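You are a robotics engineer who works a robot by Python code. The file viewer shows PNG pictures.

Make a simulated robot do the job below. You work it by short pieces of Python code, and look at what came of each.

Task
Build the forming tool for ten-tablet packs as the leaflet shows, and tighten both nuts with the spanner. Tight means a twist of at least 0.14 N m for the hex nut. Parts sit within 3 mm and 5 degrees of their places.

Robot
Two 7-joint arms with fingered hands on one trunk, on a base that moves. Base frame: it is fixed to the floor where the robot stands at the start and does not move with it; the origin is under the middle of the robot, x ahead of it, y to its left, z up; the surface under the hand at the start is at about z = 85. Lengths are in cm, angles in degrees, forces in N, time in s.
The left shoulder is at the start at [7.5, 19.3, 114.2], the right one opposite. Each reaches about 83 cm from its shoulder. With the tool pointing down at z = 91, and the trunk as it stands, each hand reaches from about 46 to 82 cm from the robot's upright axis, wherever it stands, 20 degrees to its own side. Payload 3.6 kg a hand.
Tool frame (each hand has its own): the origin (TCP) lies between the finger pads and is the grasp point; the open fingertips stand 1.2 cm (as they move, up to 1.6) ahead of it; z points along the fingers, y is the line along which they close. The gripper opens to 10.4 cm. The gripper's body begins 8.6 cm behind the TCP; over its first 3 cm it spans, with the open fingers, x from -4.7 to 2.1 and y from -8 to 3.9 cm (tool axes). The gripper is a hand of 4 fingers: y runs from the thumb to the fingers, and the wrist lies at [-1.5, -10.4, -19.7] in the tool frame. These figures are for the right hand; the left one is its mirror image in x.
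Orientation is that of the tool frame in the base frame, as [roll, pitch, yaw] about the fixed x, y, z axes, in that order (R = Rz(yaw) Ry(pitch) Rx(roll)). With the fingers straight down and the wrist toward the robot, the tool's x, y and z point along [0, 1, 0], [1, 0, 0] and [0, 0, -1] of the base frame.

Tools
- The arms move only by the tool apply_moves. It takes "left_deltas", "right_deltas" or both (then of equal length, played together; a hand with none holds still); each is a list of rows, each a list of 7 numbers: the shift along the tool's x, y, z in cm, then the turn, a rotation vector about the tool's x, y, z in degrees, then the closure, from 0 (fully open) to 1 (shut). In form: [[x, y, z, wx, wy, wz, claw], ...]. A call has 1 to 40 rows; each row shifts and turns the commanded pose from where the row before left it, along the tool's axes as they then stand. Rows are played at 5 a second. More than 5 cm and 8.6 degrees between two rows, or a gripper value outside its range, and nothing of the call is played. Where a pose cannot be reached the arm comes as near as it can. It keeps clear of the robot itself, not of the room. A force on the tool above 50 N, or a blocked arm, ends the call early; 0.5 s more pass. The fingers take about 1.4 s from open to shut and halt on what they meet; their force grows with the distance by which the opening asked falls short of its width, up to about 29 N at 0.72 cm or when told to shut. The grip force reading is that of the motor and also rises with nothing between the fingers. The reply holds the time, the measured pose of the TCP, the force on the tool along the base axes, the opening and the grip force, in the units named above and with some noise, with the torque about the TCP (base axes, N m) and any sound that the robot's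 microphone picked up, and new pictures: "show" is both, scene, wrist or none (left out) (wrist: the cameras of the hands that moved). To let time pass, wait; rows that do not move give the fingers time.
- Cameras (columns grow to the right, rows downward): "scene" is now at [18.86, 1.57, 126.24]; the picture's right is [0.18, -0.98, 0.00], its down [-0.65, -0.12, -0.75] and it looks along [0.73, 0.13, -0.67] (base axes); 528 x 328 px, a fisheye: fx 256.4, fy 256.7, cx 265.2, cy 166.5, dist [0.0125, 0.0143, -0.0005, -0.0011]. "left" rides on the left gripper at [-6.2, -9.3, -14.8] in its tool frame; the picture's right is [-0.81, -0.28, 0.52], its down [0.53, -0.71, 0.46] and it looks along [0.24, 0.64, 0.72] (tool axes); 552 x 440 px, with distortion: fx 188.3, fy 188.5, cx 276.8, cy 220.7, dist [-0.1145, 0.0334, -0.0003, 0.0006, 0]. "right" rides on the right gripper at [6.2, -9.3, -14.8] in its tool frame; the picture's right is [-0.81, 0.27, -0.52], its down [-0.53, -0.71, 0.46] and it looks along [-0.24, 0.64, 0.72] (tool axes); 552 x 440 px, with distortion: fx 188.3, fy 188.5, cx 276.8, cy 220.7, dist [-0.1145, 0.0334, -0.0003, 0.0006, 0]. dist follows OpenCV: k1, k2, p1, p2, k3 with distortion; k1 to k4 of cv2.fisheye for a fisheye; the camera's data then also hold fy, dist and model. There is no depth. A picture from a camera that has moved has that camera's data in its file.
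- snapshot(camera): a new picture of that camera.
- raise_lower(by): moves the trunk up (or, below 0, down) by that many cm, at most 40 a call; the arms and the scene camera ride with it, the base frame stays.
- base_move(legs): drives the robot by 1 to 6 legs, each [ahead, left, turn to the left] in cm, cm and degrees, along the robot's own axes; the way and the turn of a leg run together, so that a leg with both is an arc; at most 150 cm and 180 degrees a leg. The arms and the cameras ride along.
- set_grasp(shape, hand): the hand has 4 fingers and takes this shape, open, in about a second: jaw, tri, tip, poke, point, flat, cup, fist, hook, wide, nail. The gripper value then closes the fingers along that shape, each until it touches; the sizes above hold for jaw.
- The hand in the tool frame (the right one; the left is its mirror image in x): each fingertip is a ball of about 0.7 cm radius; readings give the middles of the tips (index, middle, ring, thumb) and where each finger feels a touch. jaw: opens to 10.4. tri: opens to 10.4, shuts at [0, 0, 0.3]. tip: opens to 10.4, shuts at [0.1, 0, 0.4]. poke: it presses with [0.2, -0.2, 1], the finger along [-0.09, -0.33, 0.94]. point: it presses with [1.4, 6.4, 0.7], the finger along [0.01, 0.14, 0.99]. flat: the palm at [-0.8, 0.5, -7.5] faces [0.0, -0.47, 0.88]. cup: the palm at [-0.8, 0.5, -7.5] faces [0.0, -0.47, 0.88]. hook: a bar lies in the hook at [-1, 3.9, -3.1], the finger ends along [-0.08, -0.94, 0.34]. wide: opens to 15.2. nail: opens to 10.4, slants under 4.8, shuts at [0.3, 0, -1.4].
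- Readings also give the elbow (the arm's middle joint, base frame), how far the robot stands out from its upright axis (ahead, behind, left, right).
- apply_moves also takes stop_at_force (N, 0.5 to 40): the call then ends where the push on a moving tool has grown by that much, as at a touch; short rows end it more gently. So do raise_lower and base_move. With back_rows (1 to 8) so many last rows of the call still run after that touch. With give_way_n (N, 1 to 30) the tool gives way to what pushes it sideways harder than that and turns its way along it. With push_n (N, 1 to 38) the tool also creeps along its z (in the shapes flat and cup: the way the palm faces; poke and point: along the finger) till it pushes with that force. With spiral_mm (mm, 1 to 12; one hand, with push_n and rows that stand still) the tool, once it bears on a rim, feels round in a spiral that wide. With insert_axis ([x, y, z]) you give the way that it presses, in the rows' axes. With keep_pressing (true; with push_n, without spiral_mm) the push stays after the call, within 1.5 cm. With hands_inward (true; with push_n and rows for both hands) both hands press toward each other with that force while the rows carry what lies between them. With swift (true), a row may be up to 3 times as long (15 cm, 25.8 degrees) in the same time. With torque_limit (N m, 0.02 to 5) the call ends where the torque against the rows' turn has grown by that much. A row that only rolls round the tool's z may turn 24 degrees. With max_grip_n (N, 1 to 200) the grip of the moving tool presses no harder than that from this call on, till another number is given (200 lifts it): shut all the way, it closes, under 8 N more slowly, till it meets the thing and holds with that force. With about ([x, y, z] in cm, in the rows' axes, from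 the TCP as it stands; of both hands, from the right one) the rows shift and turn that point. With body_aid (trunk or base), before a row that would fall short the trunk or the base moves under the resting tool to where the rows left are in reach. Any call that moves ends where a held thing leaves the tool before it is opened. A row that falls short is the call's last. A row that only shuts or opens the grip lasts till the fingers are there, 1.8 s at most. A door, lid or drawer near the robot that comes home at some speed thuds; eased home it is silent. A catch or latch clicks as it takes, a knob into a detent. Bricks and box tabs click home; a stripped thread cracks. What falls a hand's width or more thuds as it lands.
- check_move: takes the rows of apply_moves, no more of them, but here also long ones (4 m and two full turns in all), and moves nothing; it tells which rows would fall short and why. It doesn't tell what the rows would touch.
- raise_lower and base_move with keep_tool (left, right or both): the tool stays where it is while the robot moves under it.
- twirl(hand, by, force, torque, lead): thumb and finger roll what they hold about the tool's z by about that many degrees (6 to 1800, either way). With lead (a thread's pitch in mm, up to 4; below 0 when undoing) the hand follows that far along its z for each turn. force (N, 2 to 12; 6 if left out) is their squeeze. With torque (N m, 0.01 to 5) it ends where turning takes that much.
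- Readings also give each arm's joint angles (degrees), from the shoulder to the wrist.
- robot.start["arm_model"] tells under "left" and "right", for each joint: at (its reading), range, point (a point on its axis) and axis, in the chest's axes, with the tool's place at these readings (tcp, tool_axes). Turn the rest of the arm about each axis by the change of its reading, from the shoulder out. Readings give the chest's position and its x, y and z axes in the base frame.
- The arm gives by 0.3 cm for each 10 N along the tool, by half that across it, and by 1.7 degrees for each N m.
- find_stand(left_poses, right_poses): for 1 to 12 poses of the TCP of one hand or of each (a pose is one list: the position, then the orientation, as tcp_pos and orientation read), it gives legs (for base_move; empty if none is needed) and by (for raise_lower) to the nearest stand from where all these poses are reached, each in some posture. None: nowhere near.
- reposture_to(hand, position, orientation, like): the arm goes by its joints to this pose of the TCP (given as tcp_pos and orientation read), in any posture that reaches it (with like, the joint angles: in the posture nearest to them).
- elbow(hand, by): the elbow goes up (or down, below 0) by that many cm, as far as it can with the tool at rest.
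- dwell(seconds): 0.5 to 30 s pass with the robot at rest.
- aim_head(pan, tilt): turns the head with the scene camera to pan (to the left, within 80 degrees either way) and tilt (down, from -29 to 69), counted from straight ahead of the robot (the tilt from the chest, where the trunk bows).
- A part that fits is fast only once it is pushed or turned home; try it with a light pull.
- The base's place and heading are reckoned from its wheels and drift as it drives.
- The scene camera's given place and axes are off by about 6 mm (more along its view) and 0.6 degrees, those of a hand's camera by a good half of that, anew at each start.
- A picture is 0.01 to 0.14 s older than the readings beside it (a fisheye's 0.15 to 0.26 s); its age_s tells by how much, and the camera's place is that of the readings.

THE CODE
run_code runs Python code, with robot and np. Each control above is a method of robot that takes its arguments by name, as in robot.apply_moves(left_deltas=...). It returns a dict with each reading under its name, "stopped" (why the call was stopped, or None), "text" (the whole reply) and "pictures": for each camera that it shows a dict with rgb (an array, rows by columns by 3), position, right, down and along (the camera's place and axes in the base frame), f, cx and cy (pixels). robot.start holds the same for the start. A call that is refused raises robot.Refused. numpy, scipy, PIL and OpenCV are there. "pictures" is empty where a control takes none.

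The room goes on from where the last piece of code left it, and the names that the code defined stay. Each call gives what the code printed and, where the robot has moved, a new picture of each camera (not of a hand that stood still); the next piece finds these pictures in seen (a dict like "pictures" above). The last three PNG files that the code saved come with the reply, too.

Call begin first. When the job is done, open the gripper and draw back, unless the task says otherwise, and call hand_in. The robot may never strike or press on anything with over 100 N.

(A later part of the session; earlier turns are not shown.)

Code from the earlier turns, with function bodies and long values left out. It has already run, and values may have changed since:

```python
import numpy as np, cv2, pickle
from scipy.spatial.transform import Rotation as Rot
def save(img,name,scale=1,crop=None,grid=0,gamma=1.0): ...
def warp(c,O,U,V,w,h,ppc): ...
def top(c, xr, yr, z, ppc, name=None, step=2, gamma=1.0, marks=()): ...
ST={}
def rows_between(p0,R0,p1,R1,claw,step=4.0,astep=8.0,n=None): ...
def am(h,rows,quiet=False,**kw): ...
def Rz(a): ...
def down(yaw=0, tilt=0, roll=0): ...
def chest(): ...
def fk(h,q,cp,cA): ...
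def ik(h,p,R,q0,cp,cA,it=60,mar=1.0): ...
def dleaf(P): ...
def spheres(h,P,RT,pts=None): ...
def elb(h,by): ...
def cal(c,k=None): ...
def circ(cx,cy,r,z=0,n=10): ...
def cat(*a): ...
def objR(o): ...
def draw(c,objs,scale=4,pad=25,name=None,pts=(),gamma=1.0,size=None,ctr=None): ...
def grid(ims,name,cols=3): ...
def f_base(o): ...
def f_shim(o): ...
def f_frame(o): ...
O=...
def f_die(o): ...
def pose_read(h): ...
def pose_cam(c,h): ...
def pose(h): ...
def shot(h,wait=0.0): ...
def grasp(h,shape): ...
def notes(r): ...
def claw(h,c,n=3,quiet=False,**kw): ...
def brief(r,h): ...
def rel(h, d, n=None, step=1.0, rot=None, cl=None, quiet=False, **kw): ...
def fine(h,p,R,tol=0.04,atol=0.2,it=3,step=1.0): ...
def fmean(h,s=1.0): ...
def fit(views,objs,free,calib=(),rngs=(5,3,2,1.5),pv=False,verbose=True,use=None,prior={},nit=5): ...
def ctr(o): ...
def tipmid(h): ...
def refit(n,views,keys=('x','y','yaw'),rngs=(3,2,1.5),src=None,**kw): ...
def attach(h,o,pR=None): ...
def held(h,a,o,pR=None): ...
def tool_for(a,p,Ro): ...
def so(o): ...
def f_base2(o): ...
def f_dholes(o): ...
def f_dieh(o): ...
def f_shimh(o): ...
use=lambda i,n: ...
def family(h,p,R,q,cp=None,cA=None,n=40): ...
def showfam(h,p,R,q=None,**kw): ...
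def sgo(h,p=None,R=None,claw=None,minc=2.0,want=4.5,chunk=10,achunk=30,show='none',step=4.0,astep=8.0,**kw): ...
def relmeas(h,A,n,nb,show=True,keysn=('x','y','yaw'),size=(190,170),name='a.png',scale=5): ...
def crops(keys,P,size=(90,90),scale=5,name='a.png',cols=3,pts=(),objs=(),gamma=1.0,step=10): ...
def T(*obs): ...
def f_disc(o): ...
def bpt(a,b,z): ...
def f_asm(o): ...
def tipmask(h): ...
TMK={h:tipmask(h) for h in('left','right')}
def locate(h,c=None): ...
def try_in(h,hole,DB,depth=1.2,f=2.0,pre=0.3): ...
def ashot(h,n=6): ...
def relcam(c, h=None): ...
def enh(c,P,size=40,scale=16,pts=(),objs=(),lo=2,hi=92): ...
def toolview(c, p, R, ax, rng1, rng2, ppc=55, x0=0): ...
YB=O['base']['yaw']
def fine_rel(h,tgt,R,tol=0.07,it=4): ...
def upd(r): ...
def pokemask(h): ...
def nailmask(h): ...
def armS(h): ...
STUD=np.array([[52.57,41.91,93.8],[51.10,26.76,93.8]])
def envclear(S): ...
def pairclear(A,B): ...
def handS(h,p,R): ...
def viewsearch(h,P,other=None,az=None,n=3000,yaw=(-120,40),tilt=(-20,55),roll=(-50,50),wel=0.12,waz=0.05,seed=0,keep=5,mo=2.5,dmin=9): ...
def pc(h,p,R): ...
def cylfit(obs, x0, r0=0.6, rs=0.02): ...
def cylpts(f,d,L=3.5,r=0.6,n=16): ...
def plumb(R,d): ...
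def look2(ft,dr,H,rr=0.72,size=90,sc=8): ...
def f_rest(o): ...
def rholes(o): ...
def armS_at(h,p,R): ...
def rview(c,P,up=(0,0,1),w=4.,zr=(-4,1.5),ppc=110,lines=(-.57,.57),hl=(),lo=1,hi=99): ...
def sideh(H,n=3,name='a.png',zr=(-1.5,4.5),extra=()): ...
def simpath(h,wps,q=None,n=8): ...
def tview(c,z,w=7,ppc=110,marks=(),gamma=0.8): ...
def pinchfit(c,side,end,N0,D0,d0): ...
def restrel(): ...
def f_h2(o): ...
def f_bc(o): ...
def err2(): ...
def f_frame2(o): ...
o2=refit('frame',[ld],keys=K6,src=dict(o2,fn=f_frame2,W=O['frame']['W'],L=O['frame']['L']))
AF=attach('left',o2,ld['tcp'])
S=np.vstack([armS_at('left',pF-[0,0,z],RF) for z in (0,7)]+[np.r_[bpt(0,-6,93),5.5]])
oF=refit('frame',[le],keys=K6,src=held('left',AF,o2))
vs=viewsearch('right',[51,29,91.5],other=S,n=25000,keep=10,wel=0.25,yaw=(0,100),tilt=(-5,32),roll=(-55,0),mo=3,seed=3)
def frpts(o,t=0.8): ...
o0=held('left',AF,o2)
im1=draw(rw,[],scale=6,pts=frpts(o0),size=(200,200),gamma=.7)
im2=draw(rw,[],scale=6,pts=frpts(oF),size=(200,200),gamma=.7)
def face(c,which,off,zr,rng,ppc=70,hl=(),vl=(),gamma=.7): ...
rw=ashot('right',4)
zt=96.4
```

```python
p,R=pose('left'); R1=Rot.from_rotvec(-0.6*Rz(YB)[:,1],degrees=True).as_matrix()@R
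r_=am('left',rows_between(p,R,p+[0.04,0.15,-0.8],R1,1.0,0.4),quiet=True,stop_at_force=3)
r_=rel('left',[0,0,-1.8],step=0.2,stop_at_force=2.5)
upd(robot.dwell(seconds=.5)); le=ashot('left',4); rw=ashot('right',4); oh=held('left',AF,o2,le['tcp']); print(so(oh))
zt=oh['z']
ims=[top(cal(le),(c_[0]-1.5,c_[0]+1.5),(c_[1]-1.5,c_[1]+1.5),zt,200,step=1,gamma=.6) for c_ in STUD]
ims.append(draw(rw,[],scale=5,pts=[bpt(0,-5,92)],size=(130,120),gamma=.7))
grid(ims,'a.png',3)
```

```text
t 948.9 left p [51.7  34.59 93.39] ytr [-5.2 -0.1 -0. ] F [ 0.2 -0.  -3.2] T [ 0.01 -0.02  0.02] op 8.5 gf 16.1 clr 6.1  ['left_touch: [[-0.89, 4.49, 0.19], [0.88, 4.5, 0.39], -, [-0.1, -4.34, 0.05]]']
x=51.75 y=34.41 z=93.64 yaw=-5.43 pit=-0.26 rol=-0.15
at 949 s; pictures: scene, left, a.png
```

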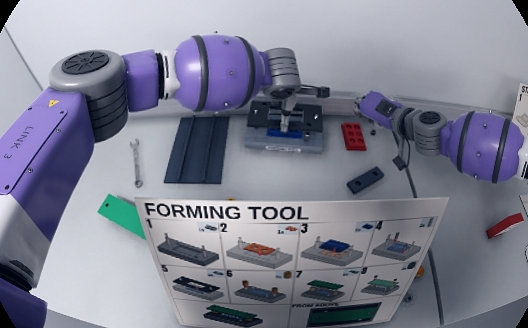

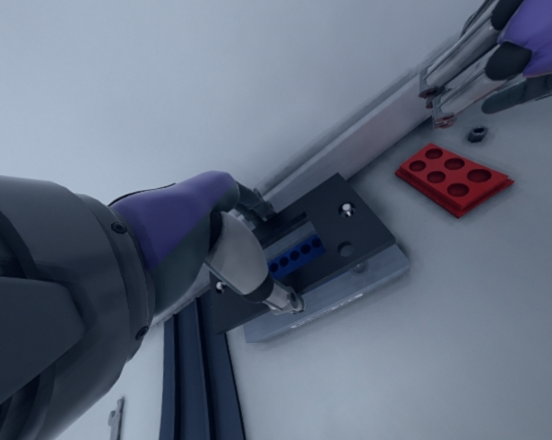

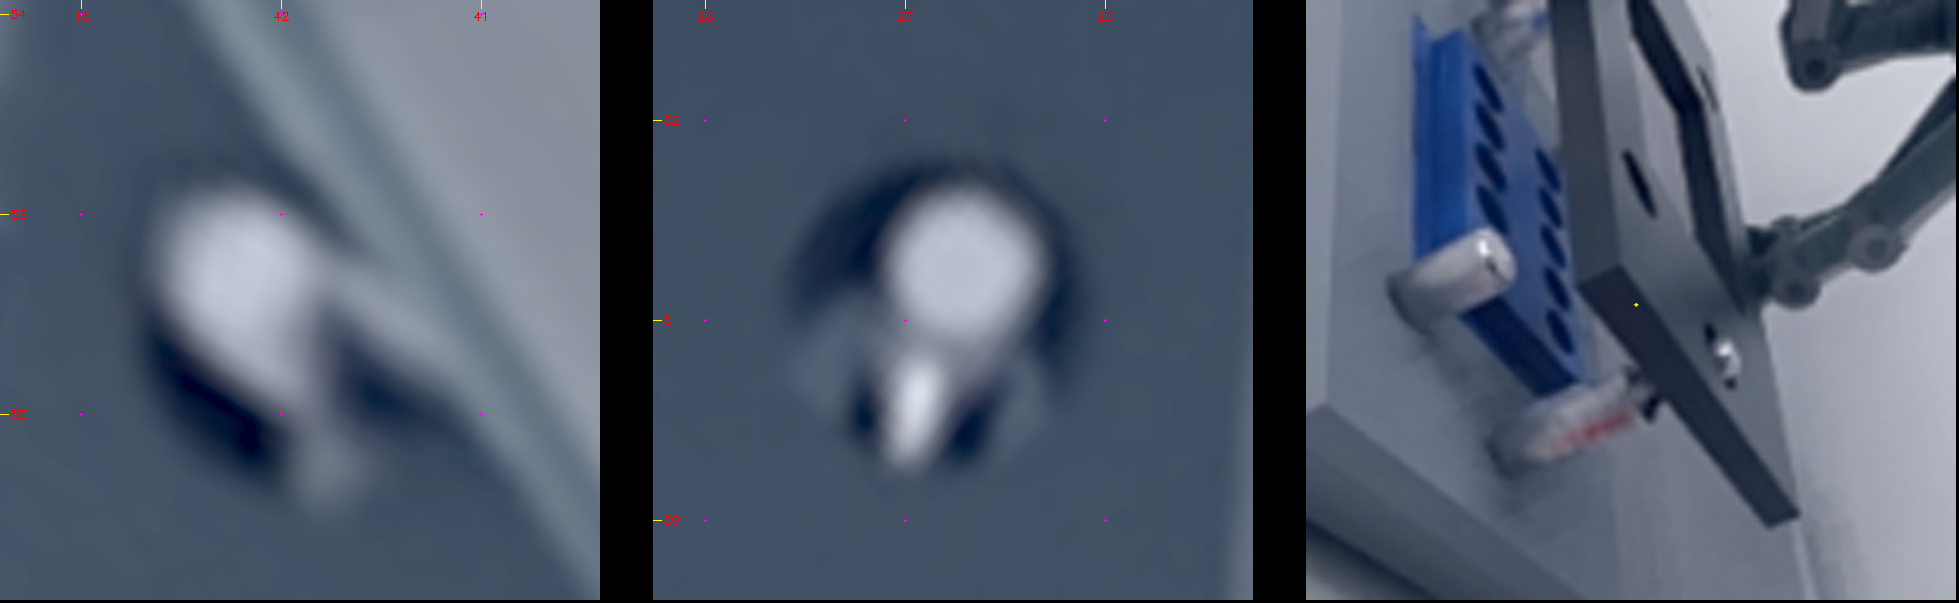

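```python
rel('left',[0.06,-0.09,-0.5],step=0.2,stop_at_force=3,quiet=True)
f0=fmean('left')[0]; elb('left',2)
r_=rel('left',[0,0,-2.3],step=0.12,stop_at_force=3)
print(fmean('left'),f0)
def frlook():
    le=ashot('left',3); rw=ashot('right',3); oh=held('left',AF,o2,le['tcp']); print(so(oh)); zt=oh['z']
    a=face(rw,'front',4.4,(zt-3,zt+1.5),(-11,11),ppc=60,hl=(zt,zt-1,88),vl=(-9.2,9.2)); b=face(rw,'right',9.2,(zt-3,zt+1.5),(-7,7),ppc=60,hl=(zt,zt-1,88),vl=(-4.4,4.4))
    grid([a,b],'a.png',1); save(top(cal(le),(45,58),(23,46),zt,50,step=2,gamma=.6),'b.png'); return le,rw
le,rw=frlook()
```

```text
left q [ 103.    8. -111.   72.   53.  -54.   79.] clear 6.9 el [ 27.4  59.9 123.2]
t 956.6 left p [51.71 34.35 90.79] ytr [-5.2 -0.1  0. ] F [-0.1  0.8 -2.7] T [ 0.03 -0.01  0.  ] op 8.49 gf 16.4 clr 6.0  ['left_touch: [[-0.93, 4.53, 0.17], [0.88, 4.53, 0.46], -, [-0.02, -4.35, 0.13]]']
(array([-0.03,  0.09, -4.2 ]), array([ 0.02, -0.02,  0.04])) [ 0.73 -0.29 -3.5 ]
x=51.78 y=34.20 z=91.06 yaw=-5.38 pit=-0.21 rol=-0.10
at 958 s; pictures: scene, left, a.png, b.png
```

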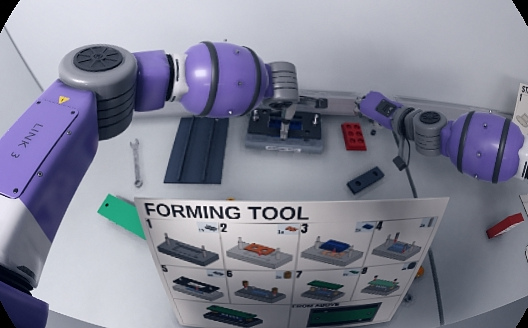

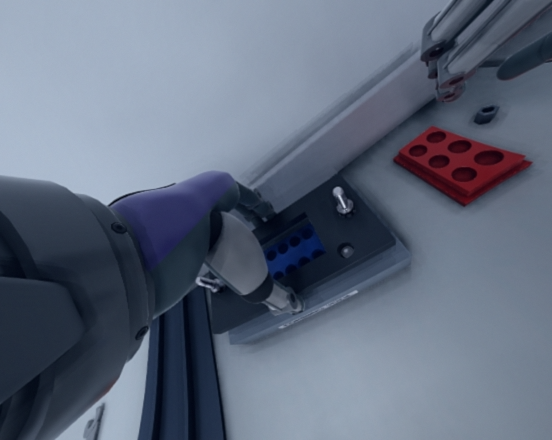

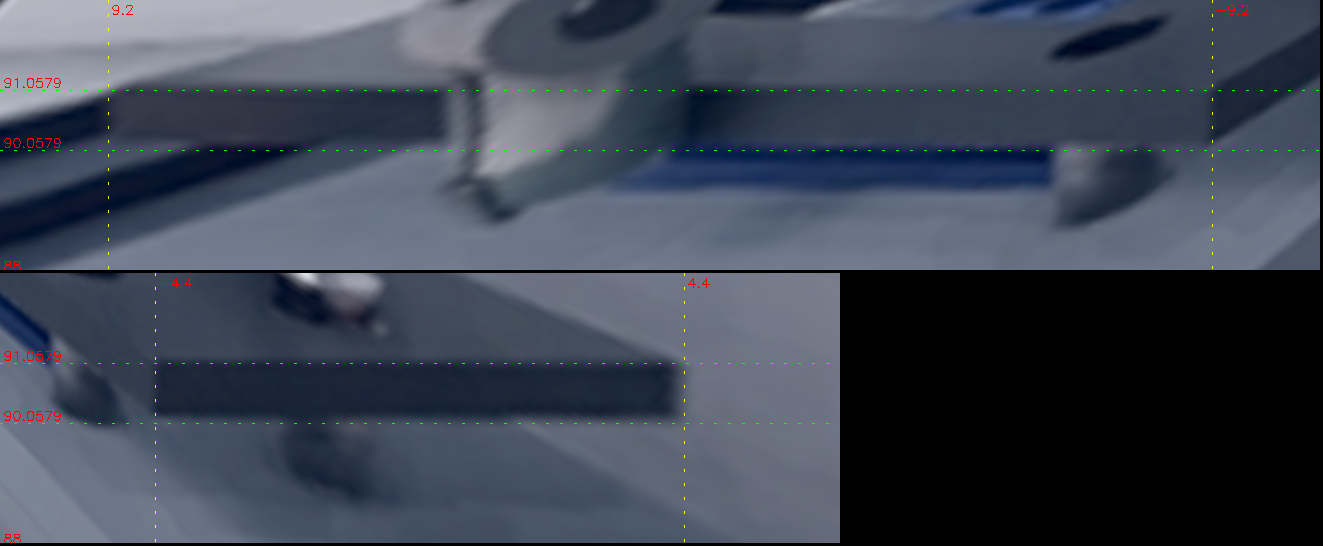

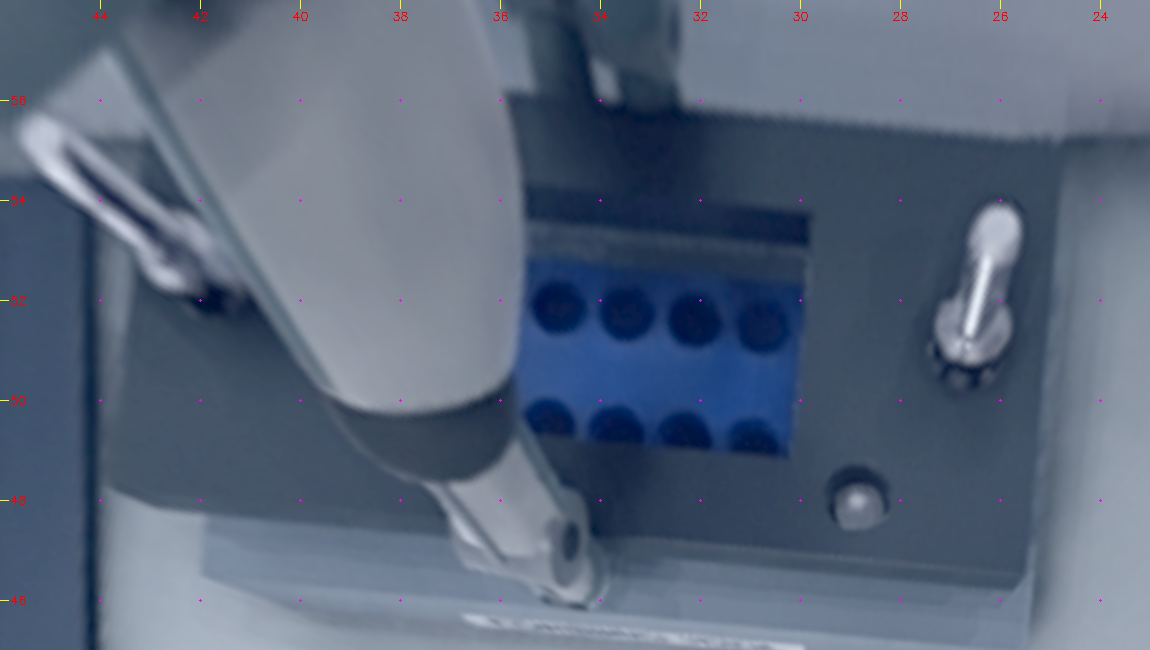

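```python
r_=rel('left',[0,0,-1.7],step=0.12,stop_at_force=3.5)
print(fmean('left'),f0)
le,rw=frlook()
```

```text
t 960.8 left p [51.79 34.32 89.16] ytr [-5.2  0.  -0.1] F [-0.1  0.4 -0.1] T [ 0.03 -0.17  0.02] op 8.47 gf 15.7 clr 5.1  ['left_touch: [[-0.88, 4.53, 0.17], [0.93, 4.67, 0.71], -, [0.03, -4.26, 0.1]]']
(array([0.32, 0.95, 0.  ]), array([ 0.06, -0.2 ,  0.06])) [ 0.73 -0.29 -3.5 ]
x=51.78 y=34.36 z=89.41 yaw=-5.43 pit=-0.53 rol=-0.09
at 962 s; pictures: scene, left, a.png, b.png
```

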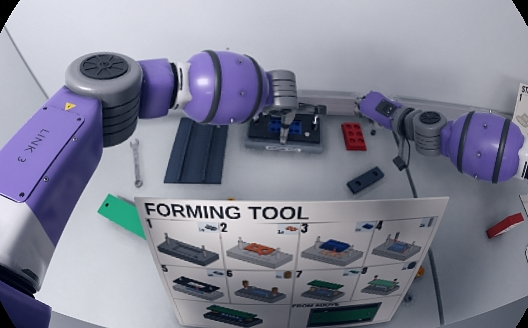

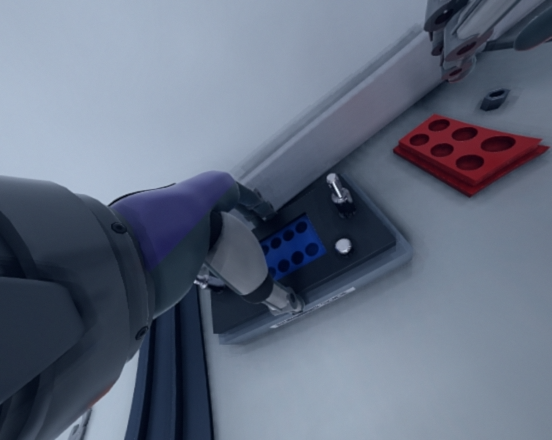

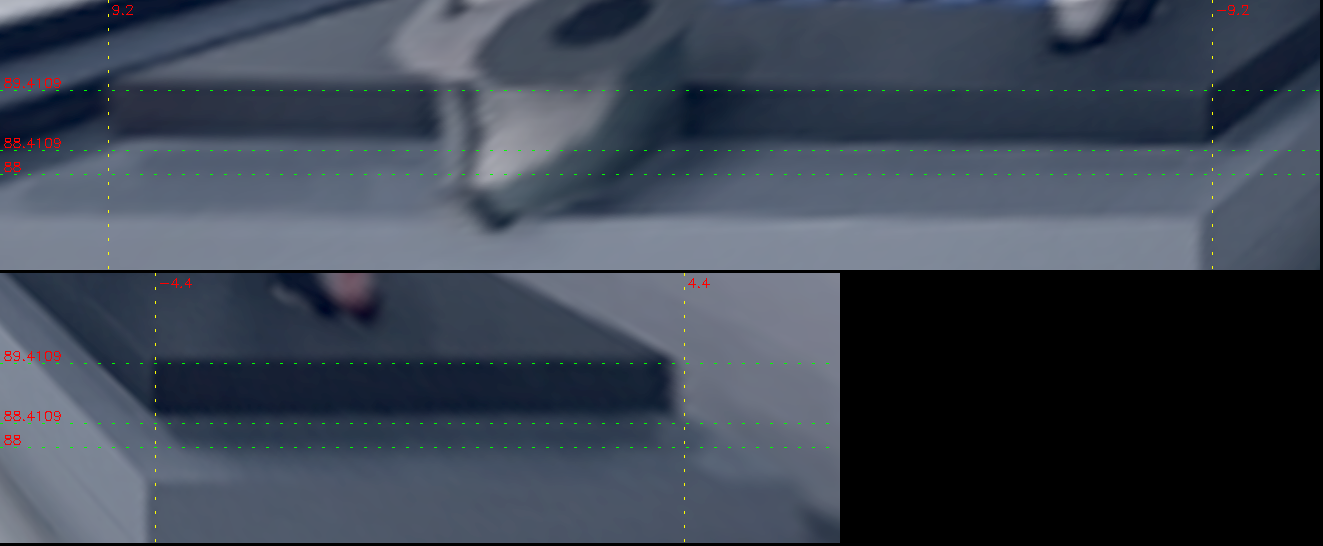

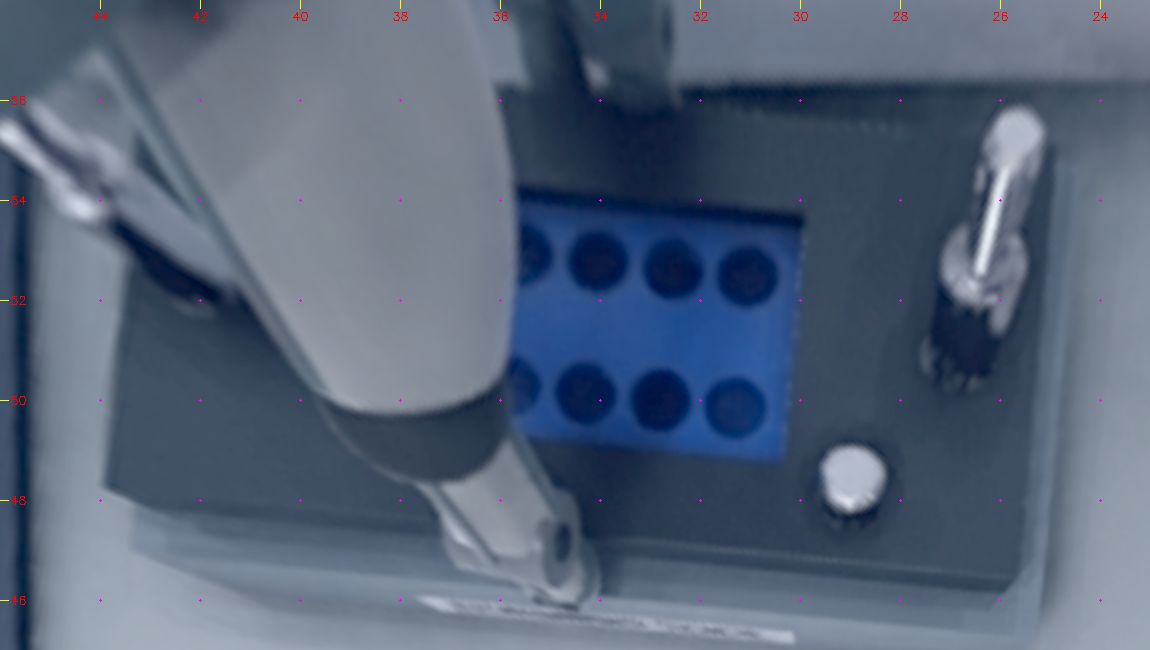

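```python
r_=claw('left',0.0,n=6)
r_=rel('left',[0,0,8],step=1,stop_at_force=5)
upd(robot.dwell(seconds=.5)); le=ashot('left',3); rw=ashot('right',3); zt=88.95
a=face(rw,'front',4.4,(86.5,91),(-11,11),ppc=60,hl=(zt,88),vl=(-9.2,9.2)); b=face(rw,'right',9.2,(86.5,91),(-7,7),ppc=60,hl=(zt,88),vl=(-4.4,4.4))
grid([a,b],'a.png',1); save(top(cal(le),(45,58),(23,46),zt,50,step=2,gamma=.6),'b.png')
```

```text
left claw 0.0 op 9.77 gf 0.0 tips [[-0.99, 5.71, 0.31], [0.88, 5.96, 0.39], [2.52, -0.61, -5.65], [0.06, -5.97, 0.1]] F [0.6 0.8 0.2] ['left_mean force: [-0.08, 0.06, 0.17]', 'right_mean force: [0.05, -0.03, -0.1]']
t 972.4 left p [51.78 34.38 97.21] ytr [-5.2  0.  -0. ] F [-0.4  0.6 -0.3] T [0.01 0.   0.02] op 9.77 gf 0.1 clr 8.9  []
at 977 s; pictures: scene, left, a.png, b.png
```

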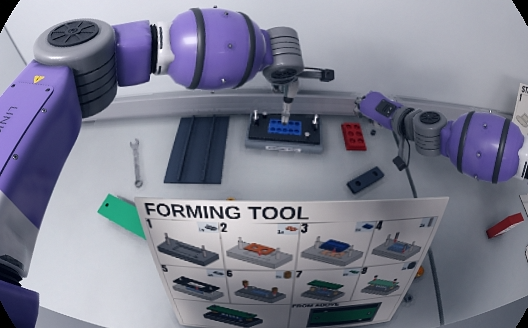

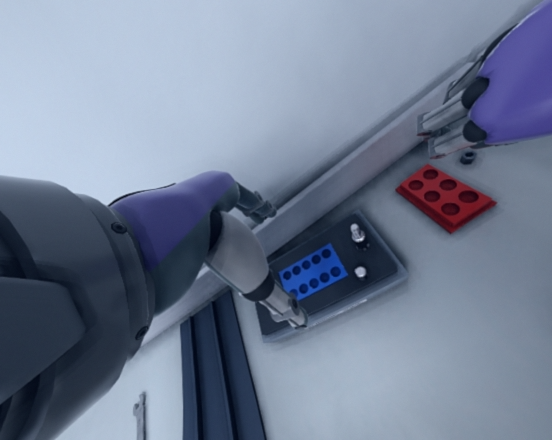

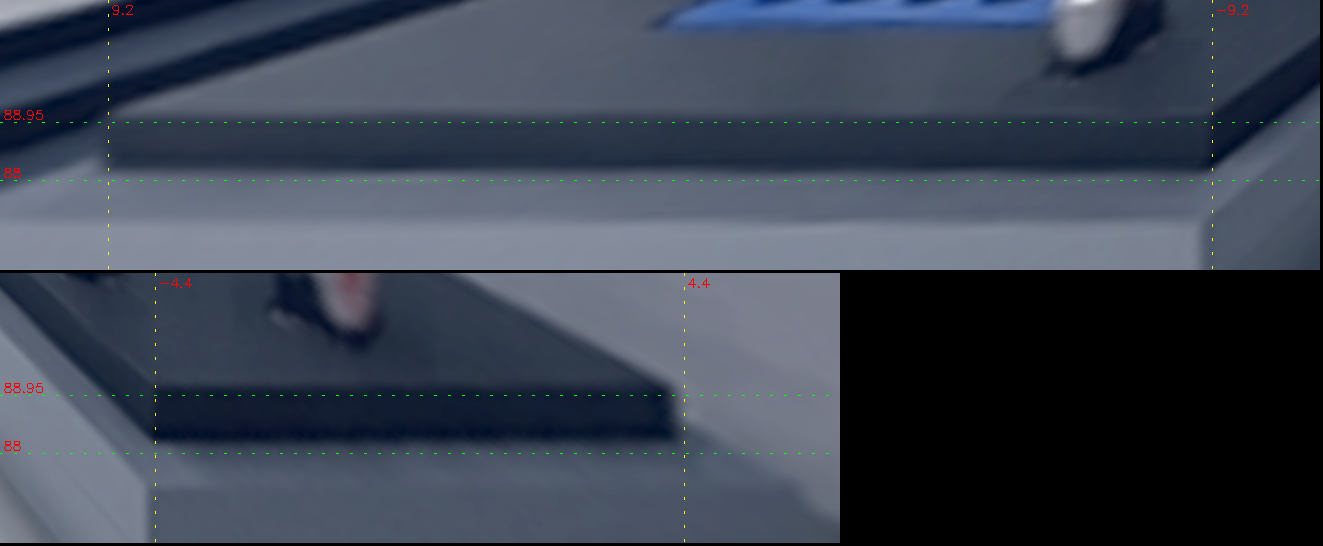

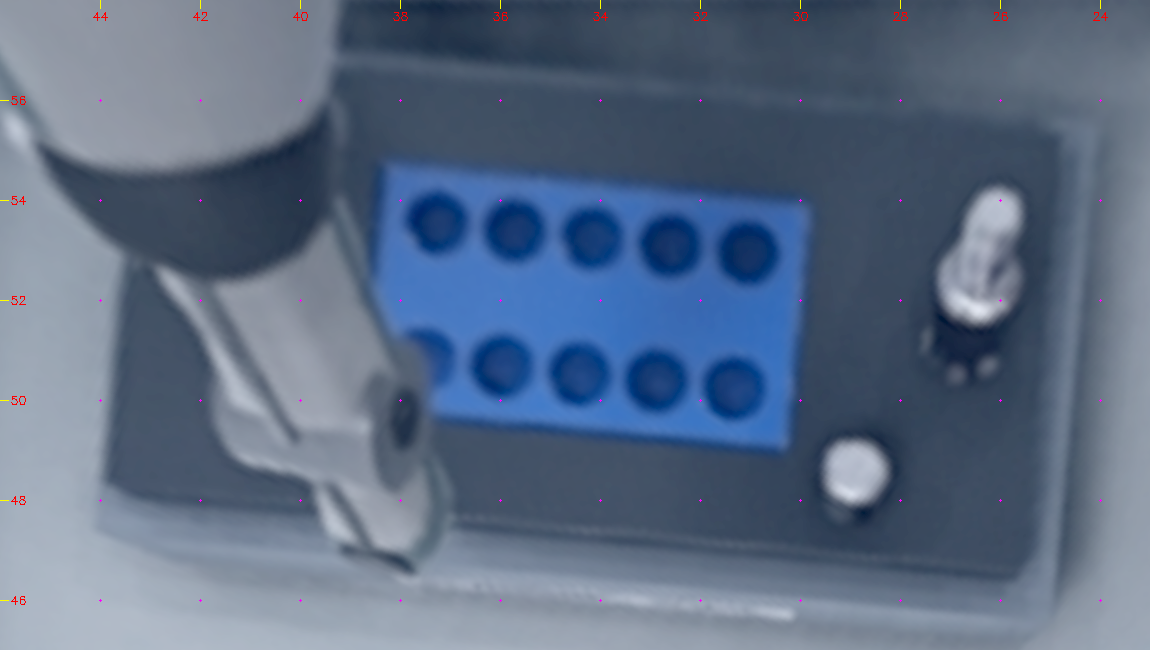

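```python
sgo('right',[50,10,98],down(35,8,-22))
sgo('right',[44,5,100],down(40))
claw('left',0.6,n=3)
sgo('left',[48,45,100],down(-30))
sgo('left',[38,48,97],down(-75)); la=shot('left',.5)
cp,cA=chest(); q0=np.array(ST['left_joint angles'])
for yw in (-70,-85,-100,-115):
    for rl in (0,-10):
        q,e=ik('left',np.array([30.5,47,87.5]),down(yw,0,rl),q0,cp,cA); P,RT,pts,axs=fk('left',q,cp,cA); S=spheres('left',P,RT,pts); d=dleaf(S[:,:3])-S[:,3]
        print(yw,rl,q.round(),round(e,2),d.min().round(1),d.argmin(),len(d))
save(top(cal(la),(24,38),(40,54),87.8,50,step=1,gamma=.8),'a.png')
```

```text
right at [49.98 10.25 97.75] [ 35.1   7.8 -22.1] q [ 125.   57. -137.  101.   32.  -23.   50.] clear 11.1 op 1.49 F [ 0.1 -0.2  0.4]
right at [ 44.02   4.85 100.19] [40.  -0.2 -0.1] q [ 129.   69. -130.   90.  120.  -37.  -35.] clear 14.8 op 1.49 F [ 0.7  0.2 -0.1]
left claw 0.6 op 4.25 gf 0.0 tips [[-0.9, 2.82, 0.42], [0.97, 2.83, 0.27], [2.45, -0.7, -5.51], [-0.07, -2.77, 0.31]] F [-0.3 -0.8  0.4] ['left_mean force: [-0.09, 0.19, -0.05]', 'right_mean force: [0.04, 0.15, -0.1]']
left at [47.82 45.14 99.96] [-30.3  -0.1   0.1] q [ 114.   34. -113.   96.   68.  -41.   44.] clear 13.0 op 4.23 F [-0.3 -0.5  0.7]
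left at [38.   48.07 97.23] [-74.9   0.1   0.1] q [ 109.   48. -110.  104.  106.  -37.  -31.] clear 8.0 op 4.23 F [0.9 0.8 0.3]
-70 0 [ 103.   48. -123.  114.   66.  -22.    6.] 0.01 -1.1 24 27
-70 -10 [  99.   48. -117.  107.  100.  -26.  -23.] 0.0 1.4 24 27
-85 0 [  99.   47. -116.  108.   97.  -28.  -37.] 0.0 0.9 24 27
-85 -10 [  95.   45. -111.  100.  114.  -38.  -48.] 0.0 3.6 24 27
-100 0 [  95.   45. -110.  102.  110.  -40.  -62.] 0.0 3.6 24 27
-100 -10 [  94.   40. -109.   93.  120.  -49.  -65.] 0.0 6.1 24 27
-115 0 [  94.   41. -107.   96.  117.  -51.  -79.] 0.01 4.6 26 27
-115 -10 [  94.   35. -108.   87.  123.  -60.  -78.] 0.01 4.9 26 27
at 989 s; pictures: scene, right, left, a.png
```

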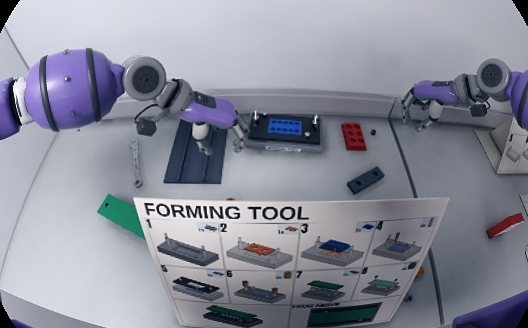

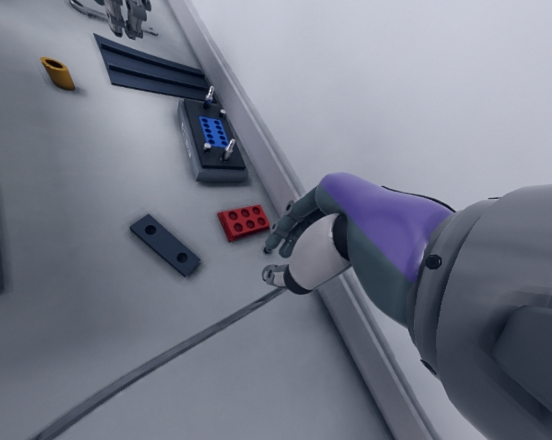

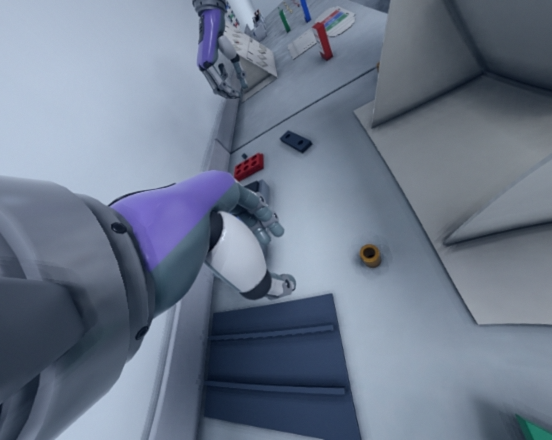

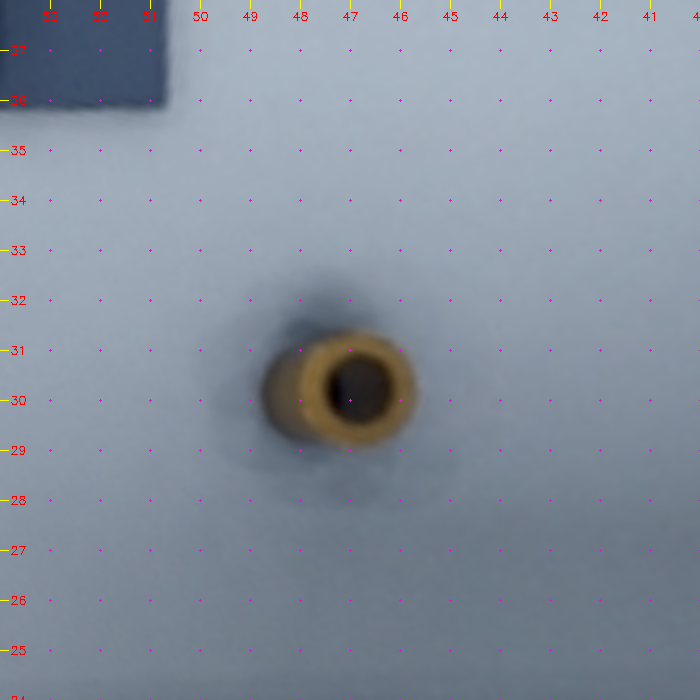

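```python
def f_sp(o): return cat((circ(0,0,o['ri'],n=14),1))
RG=down(-103)
sgo('left',[37,50,93],RG); lb=shot('left',.5)
sgo('left',[32.5,46.5,92],RG); lc=shot('left',.5)
O['spA']=dict(fn=f_sp,ch='orange',x=30.2,y=46.85,z=87.8,yaw=0,ri=0.68,ro=1.15)
O['spA']=refit('spA',[la,lb,lc],keys=('x','y','z','ri'),rngs=(3,2,1.5))
o=O['spA']; pts=np.vstack([ctr(o)+circ(0,0,1.15,n=16)[0],ctr(o)*[1,1,0]+[0,0,85]+circ(0,0,1.15,n=16)[0]])
grid([draw(c,[o],scale=10,pts=pts,size=(60,60)) for c in (la,lb,lc)],'a.png',3)
```

```text
left at [36.91 49.83 93.  ] [-103.1    0.2   -0.2] q [  98.   43. -102.   89.  121.  -56.  -74.] clear 11.9 op 4.23 F [-0.5  0.3 -1.3]
left at [32.42 46.41 92.01] [-103.    -0.1   -0.1] q [ 100.   44. -107.  100.  115.  -47.  -64.] clear 6.6 op 4.23 F [1.  0.5 1.3]
n 42 med|res| 0.14 spA x=30.16(0.01) y=46.91(0.03) z=88.06(0.06) ri=0.65(0.01)
at 992 s; pictures: scene, left, a.png
```

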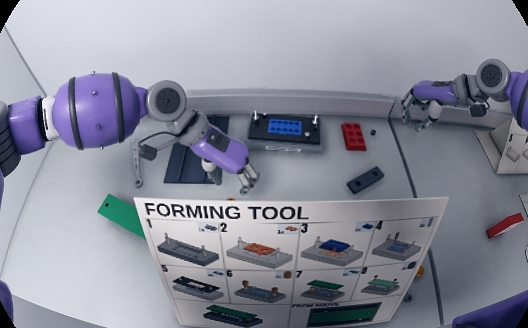

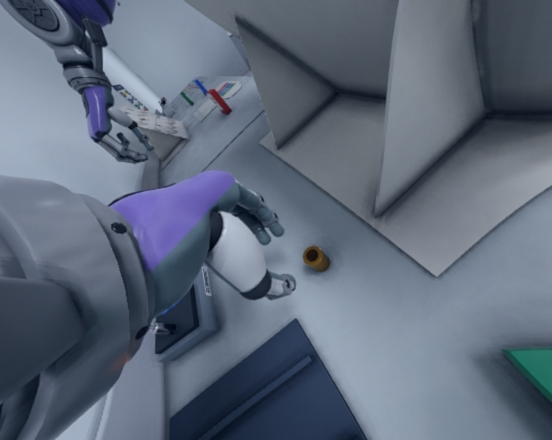

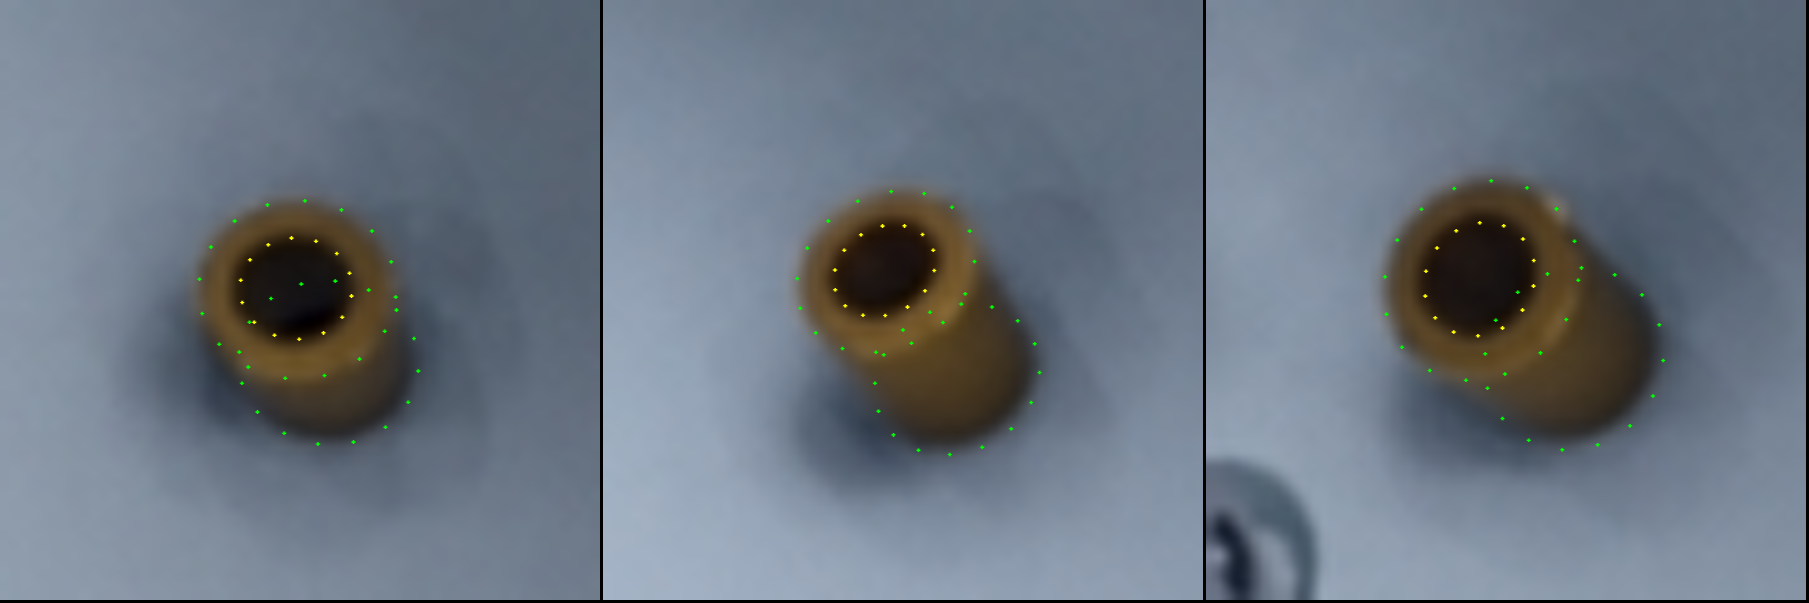

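```python
PG=np.array([30.16,46.87,87.3])+0.05*RG[:,1]
sgo('left',PG+[0,0,3],RG,step=1.5)
sgo('left',PG,RG,step=0.8,stop_at_force=3)
fine('left',PG,RG,tol=0.1)
l0=shot('left',.5)
claw('left',1.0,n=10,max_grip_n=6)
l1=shot('left',.5)
r_=rel('left',[0,0,3.0],step=0.5,stop_at_force=4)
l2=shot('left',.5)
grid([tview(c,-0.6,w=5,ppc=120) for c in (l0,l1,l2)],'a.png',3)
```

```text
left at [30.26 46.67 90.13] [-102.8   -0.2    0.3] q [ 112.   40. -128.  105.  127.  -32.  -71.] clear 4.1 op 4.23 F [ 0.1 -0.8  0.7]
left at [30.11 47.02 87.56] [-103.4    0.1   -0.1] q [ 115.   33. -140.  102.  147.  -26.  -89.] clear 3.9 op 4.23 F [-0.1 -0.8  0.1]
left fine [30.24 46.95 87.26] [-103.4   -0.1    0.4] err [ 0.09  0.13 -0.04] clr 3.8
left claw 1.0 op 1.25 gf 4.8 tips [[-0.94, 1.36, 0.52], [0.91, 1.43, 0.43], [2.43, -0.58, -6.22], [0.02, -1.7, 0.26]] F [-0.8  0.4  0.8] ['left_mean force: [0.21, -0.07, 0.34]', 'left_touch: [[-0.66, 1.06, 0.46], [0.64, 0.95, 0.45], -, [0.09, -1.15, 0.26]]', 'right_mean force: [-0.02, -0.02, -0.07]']
t 1004.2 left p [30.39 46.99 90.3 ] ytr [-103.2   -0.2    0.4] F [ 0.9 -0.3 -1. ] T [0.01 0.03 0.01] op 1.35 gf 6.4 clr 4.1  ['left_touch: [[-0.59, 0.99, 0.43], [0.57, 0.88, 0.43], -, [-0.09, -1.18, 0.2]]']
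at 1005 s; pictures: scene, left, a.png
```

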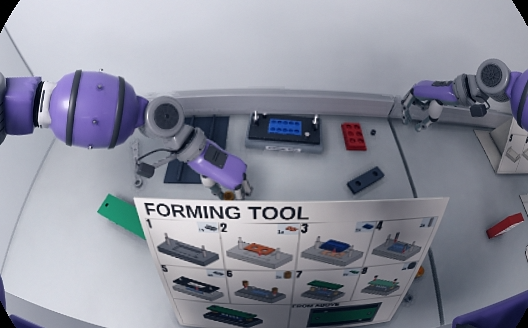

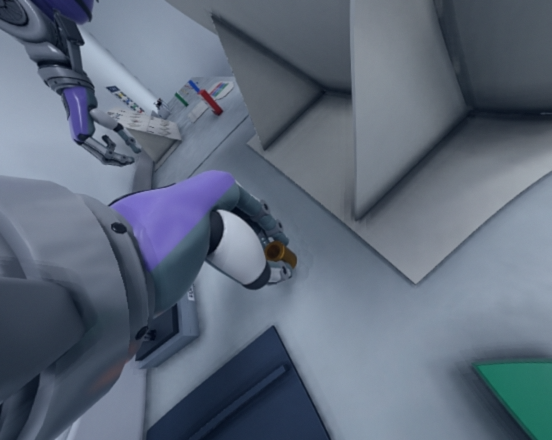

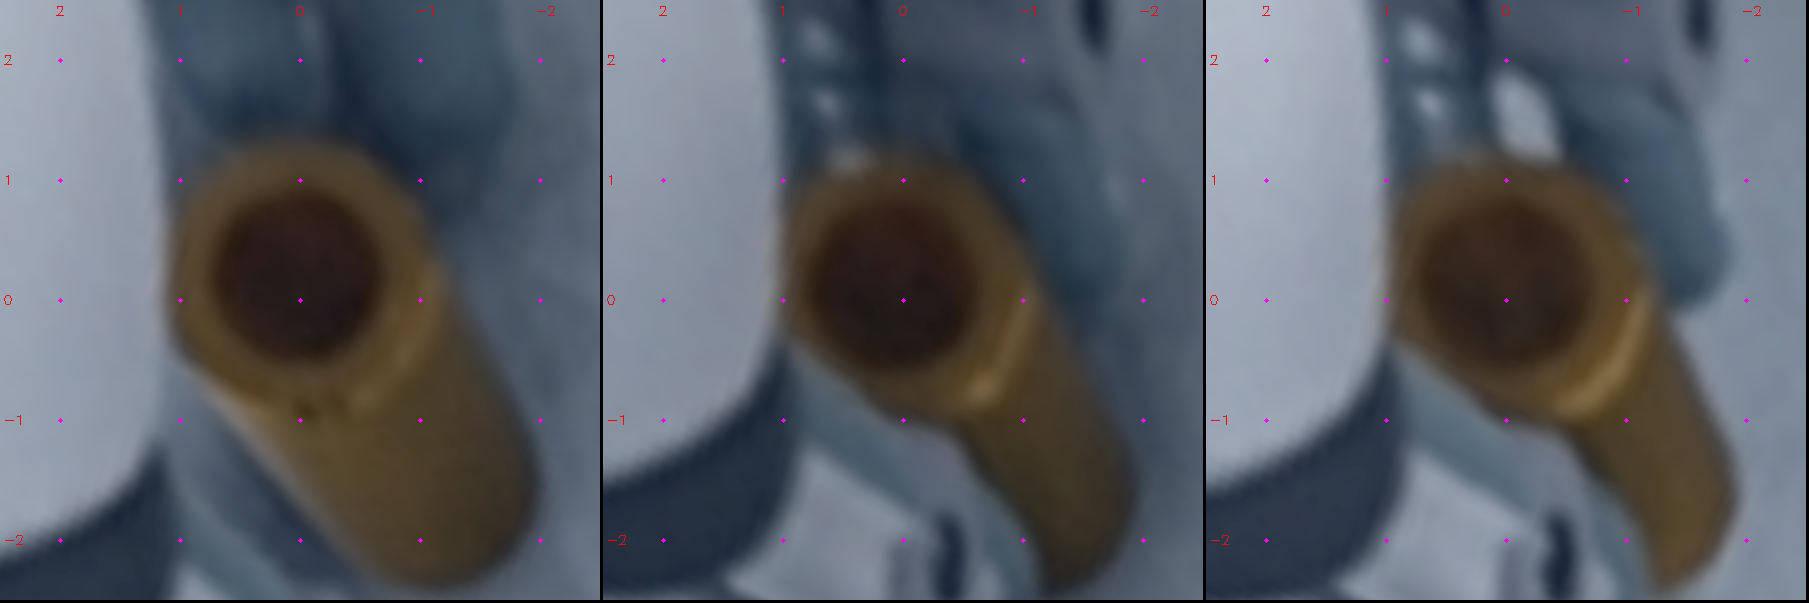

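```python
fs=np.array([-0.05,0.05,2.2]); RI=down(-90)
sgo('left',[37,47,94],RG,step=2)
sgo('left',[46,44,98.5],RI,step=2,astep=5)
sgo('left',STUD[0]+[0,0,2.0]-RI@fs,RI,step=2,stop_at_force=4)
la=ashot('left',3); p,R=pose('left')
grid([top(cal(la),(49.5,55.5),(39,45),93.8,130,step=1,gamma=.7,marks=[STUD[0]]),draw(la,[O['asm']],scale=5,pts=[STUD[0],STUD[1]],size=(160,156),gamma=.7)],'a.png',2)
```

```text
left at [36.82 46.91 93.93] [-103.4    0.1   -0.3] q [ 110.   37. -118.   90.  133.  -47.  -77.] clear 11.2 op 1.35 F [0.4 0.3 0.1]
left at [45.9  43.94 98.42] [-90.   -0.    0.3] q [ 111.   27. -114.   72.  137.  -50.  -68.] clear 12.8 op 1.2 F [-0.5  0.5 -0.8]
left at [52.82 41.72 97.9 ] [-90.    0.1  -0.4] q [ 102.    8. -106.   31.  139.  -67.  -80.] clear 6.9 op 1.29 F [ 0.2  0.7 -0.5]
at 1011 s; pictures: scene, left, a.png
```

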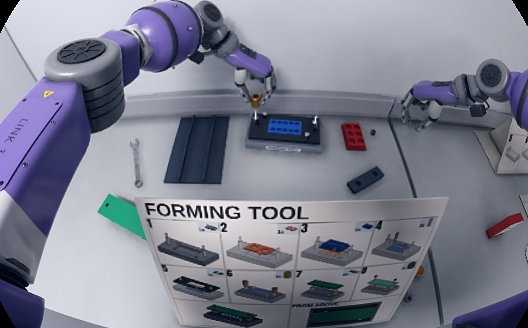

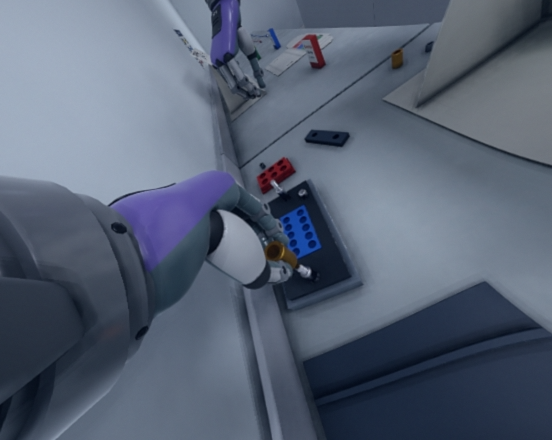

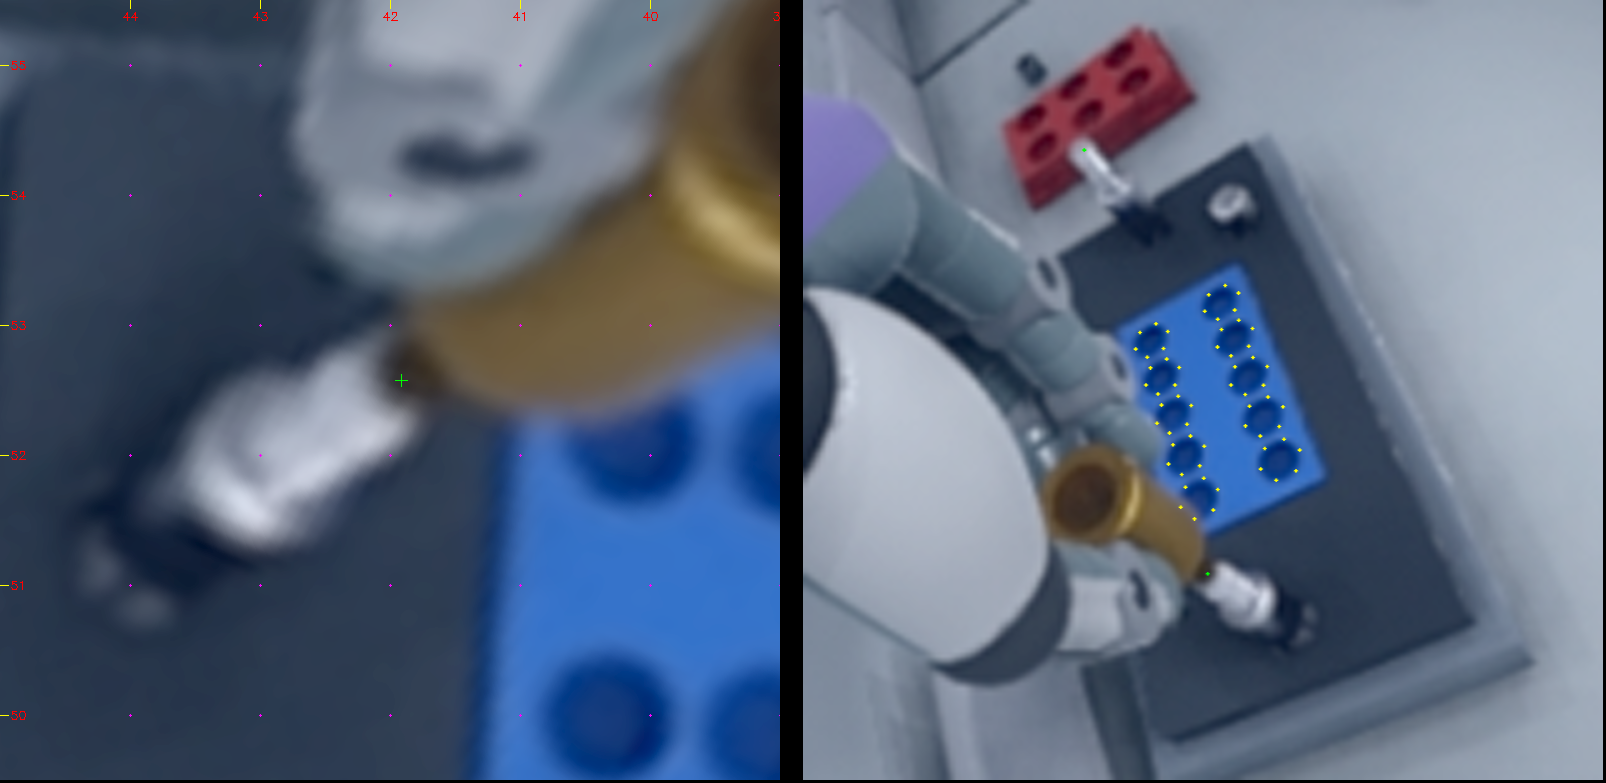

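```python
SL=np.r_[(STUD[0][:2]+bpt(0,7.6,0)[:2])/2,93.8]; SR=np.r_[(STUD[1][:2]+bpt(0,-7.6,0)[:2])/2,93.8]; print(SL,SR)
fine_rel('left',SL+[0,0,0.5]-RI@fs,RI,tol=0.07)
r_=rel('left',[0,0,-2.3],step=0.3,stop_at_force=2.5)
fine_rel('left',SL+[0,0,-1.9]-RI@fs,RI,tol=0.06)
z0=pose('left')[0][2]
r_=rel('left',[0,0,-2.9],step=0.15,stop_at_force=2.5)
la=ashot('left',3); p,R=pose('left'); print('foot',p+R@fs,fmean('left'))
draw(la,[O['asm']],scale=6,pts=[SL],size=(160,156),gamma=.7,name='a.png');
```

```text
[52.52 41.89 93.8 ] [51.08 26.74 93.8 ]
fine_rel left over [0.08 0.08 0.13] ang 0.37 its 3
t 1017.2 left p [52.57 41.78 94.05] ytr [-90.1   0.    0.3] F [-0.1 -0.  -0.9] T [-0.03  0.    0.05] op 1.31 gf 6.2 clr 4.9  ['left_touch: [[-0.71, 0.85, 0.38], [0.62, 0.86, 0.34], -, [-0.17, -1.14, 0.27]]']
fine_rel left over [ 0.01 -0.02  0.01] ang 0.19 its 2
t 1023.3 left p [52.6  41.94 92.14] ytr [-89.9  -0.   -0.2] F [-1.4  1.  -0.5] T [0.01 0.   0.  ] op 1.24 gf 6.8 clr 2.9 STOP: stopped in row 16 (left hand): the force on the tool changed by as much as was asked; the commanded pose now lies on the row's line, as far along as the tool got ['left_touch: [[-0.69, 1.01, 0.43], [0.65, 0.89, 0.45], -, [-0.05, -1.1, 0.23]]', "stopped in row 16 (left hand): the force on the tool changed by as much as was asked; the commanded pose now lies on the row's line, as far along as the tool got"]
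foot [52.54 41.89 89.94] (array([-1.83,  0.44, -1.1 ]), array([ 0.01, -0.03,  0.02]))
at 1024 s; pictures: scene, left, a.png
```

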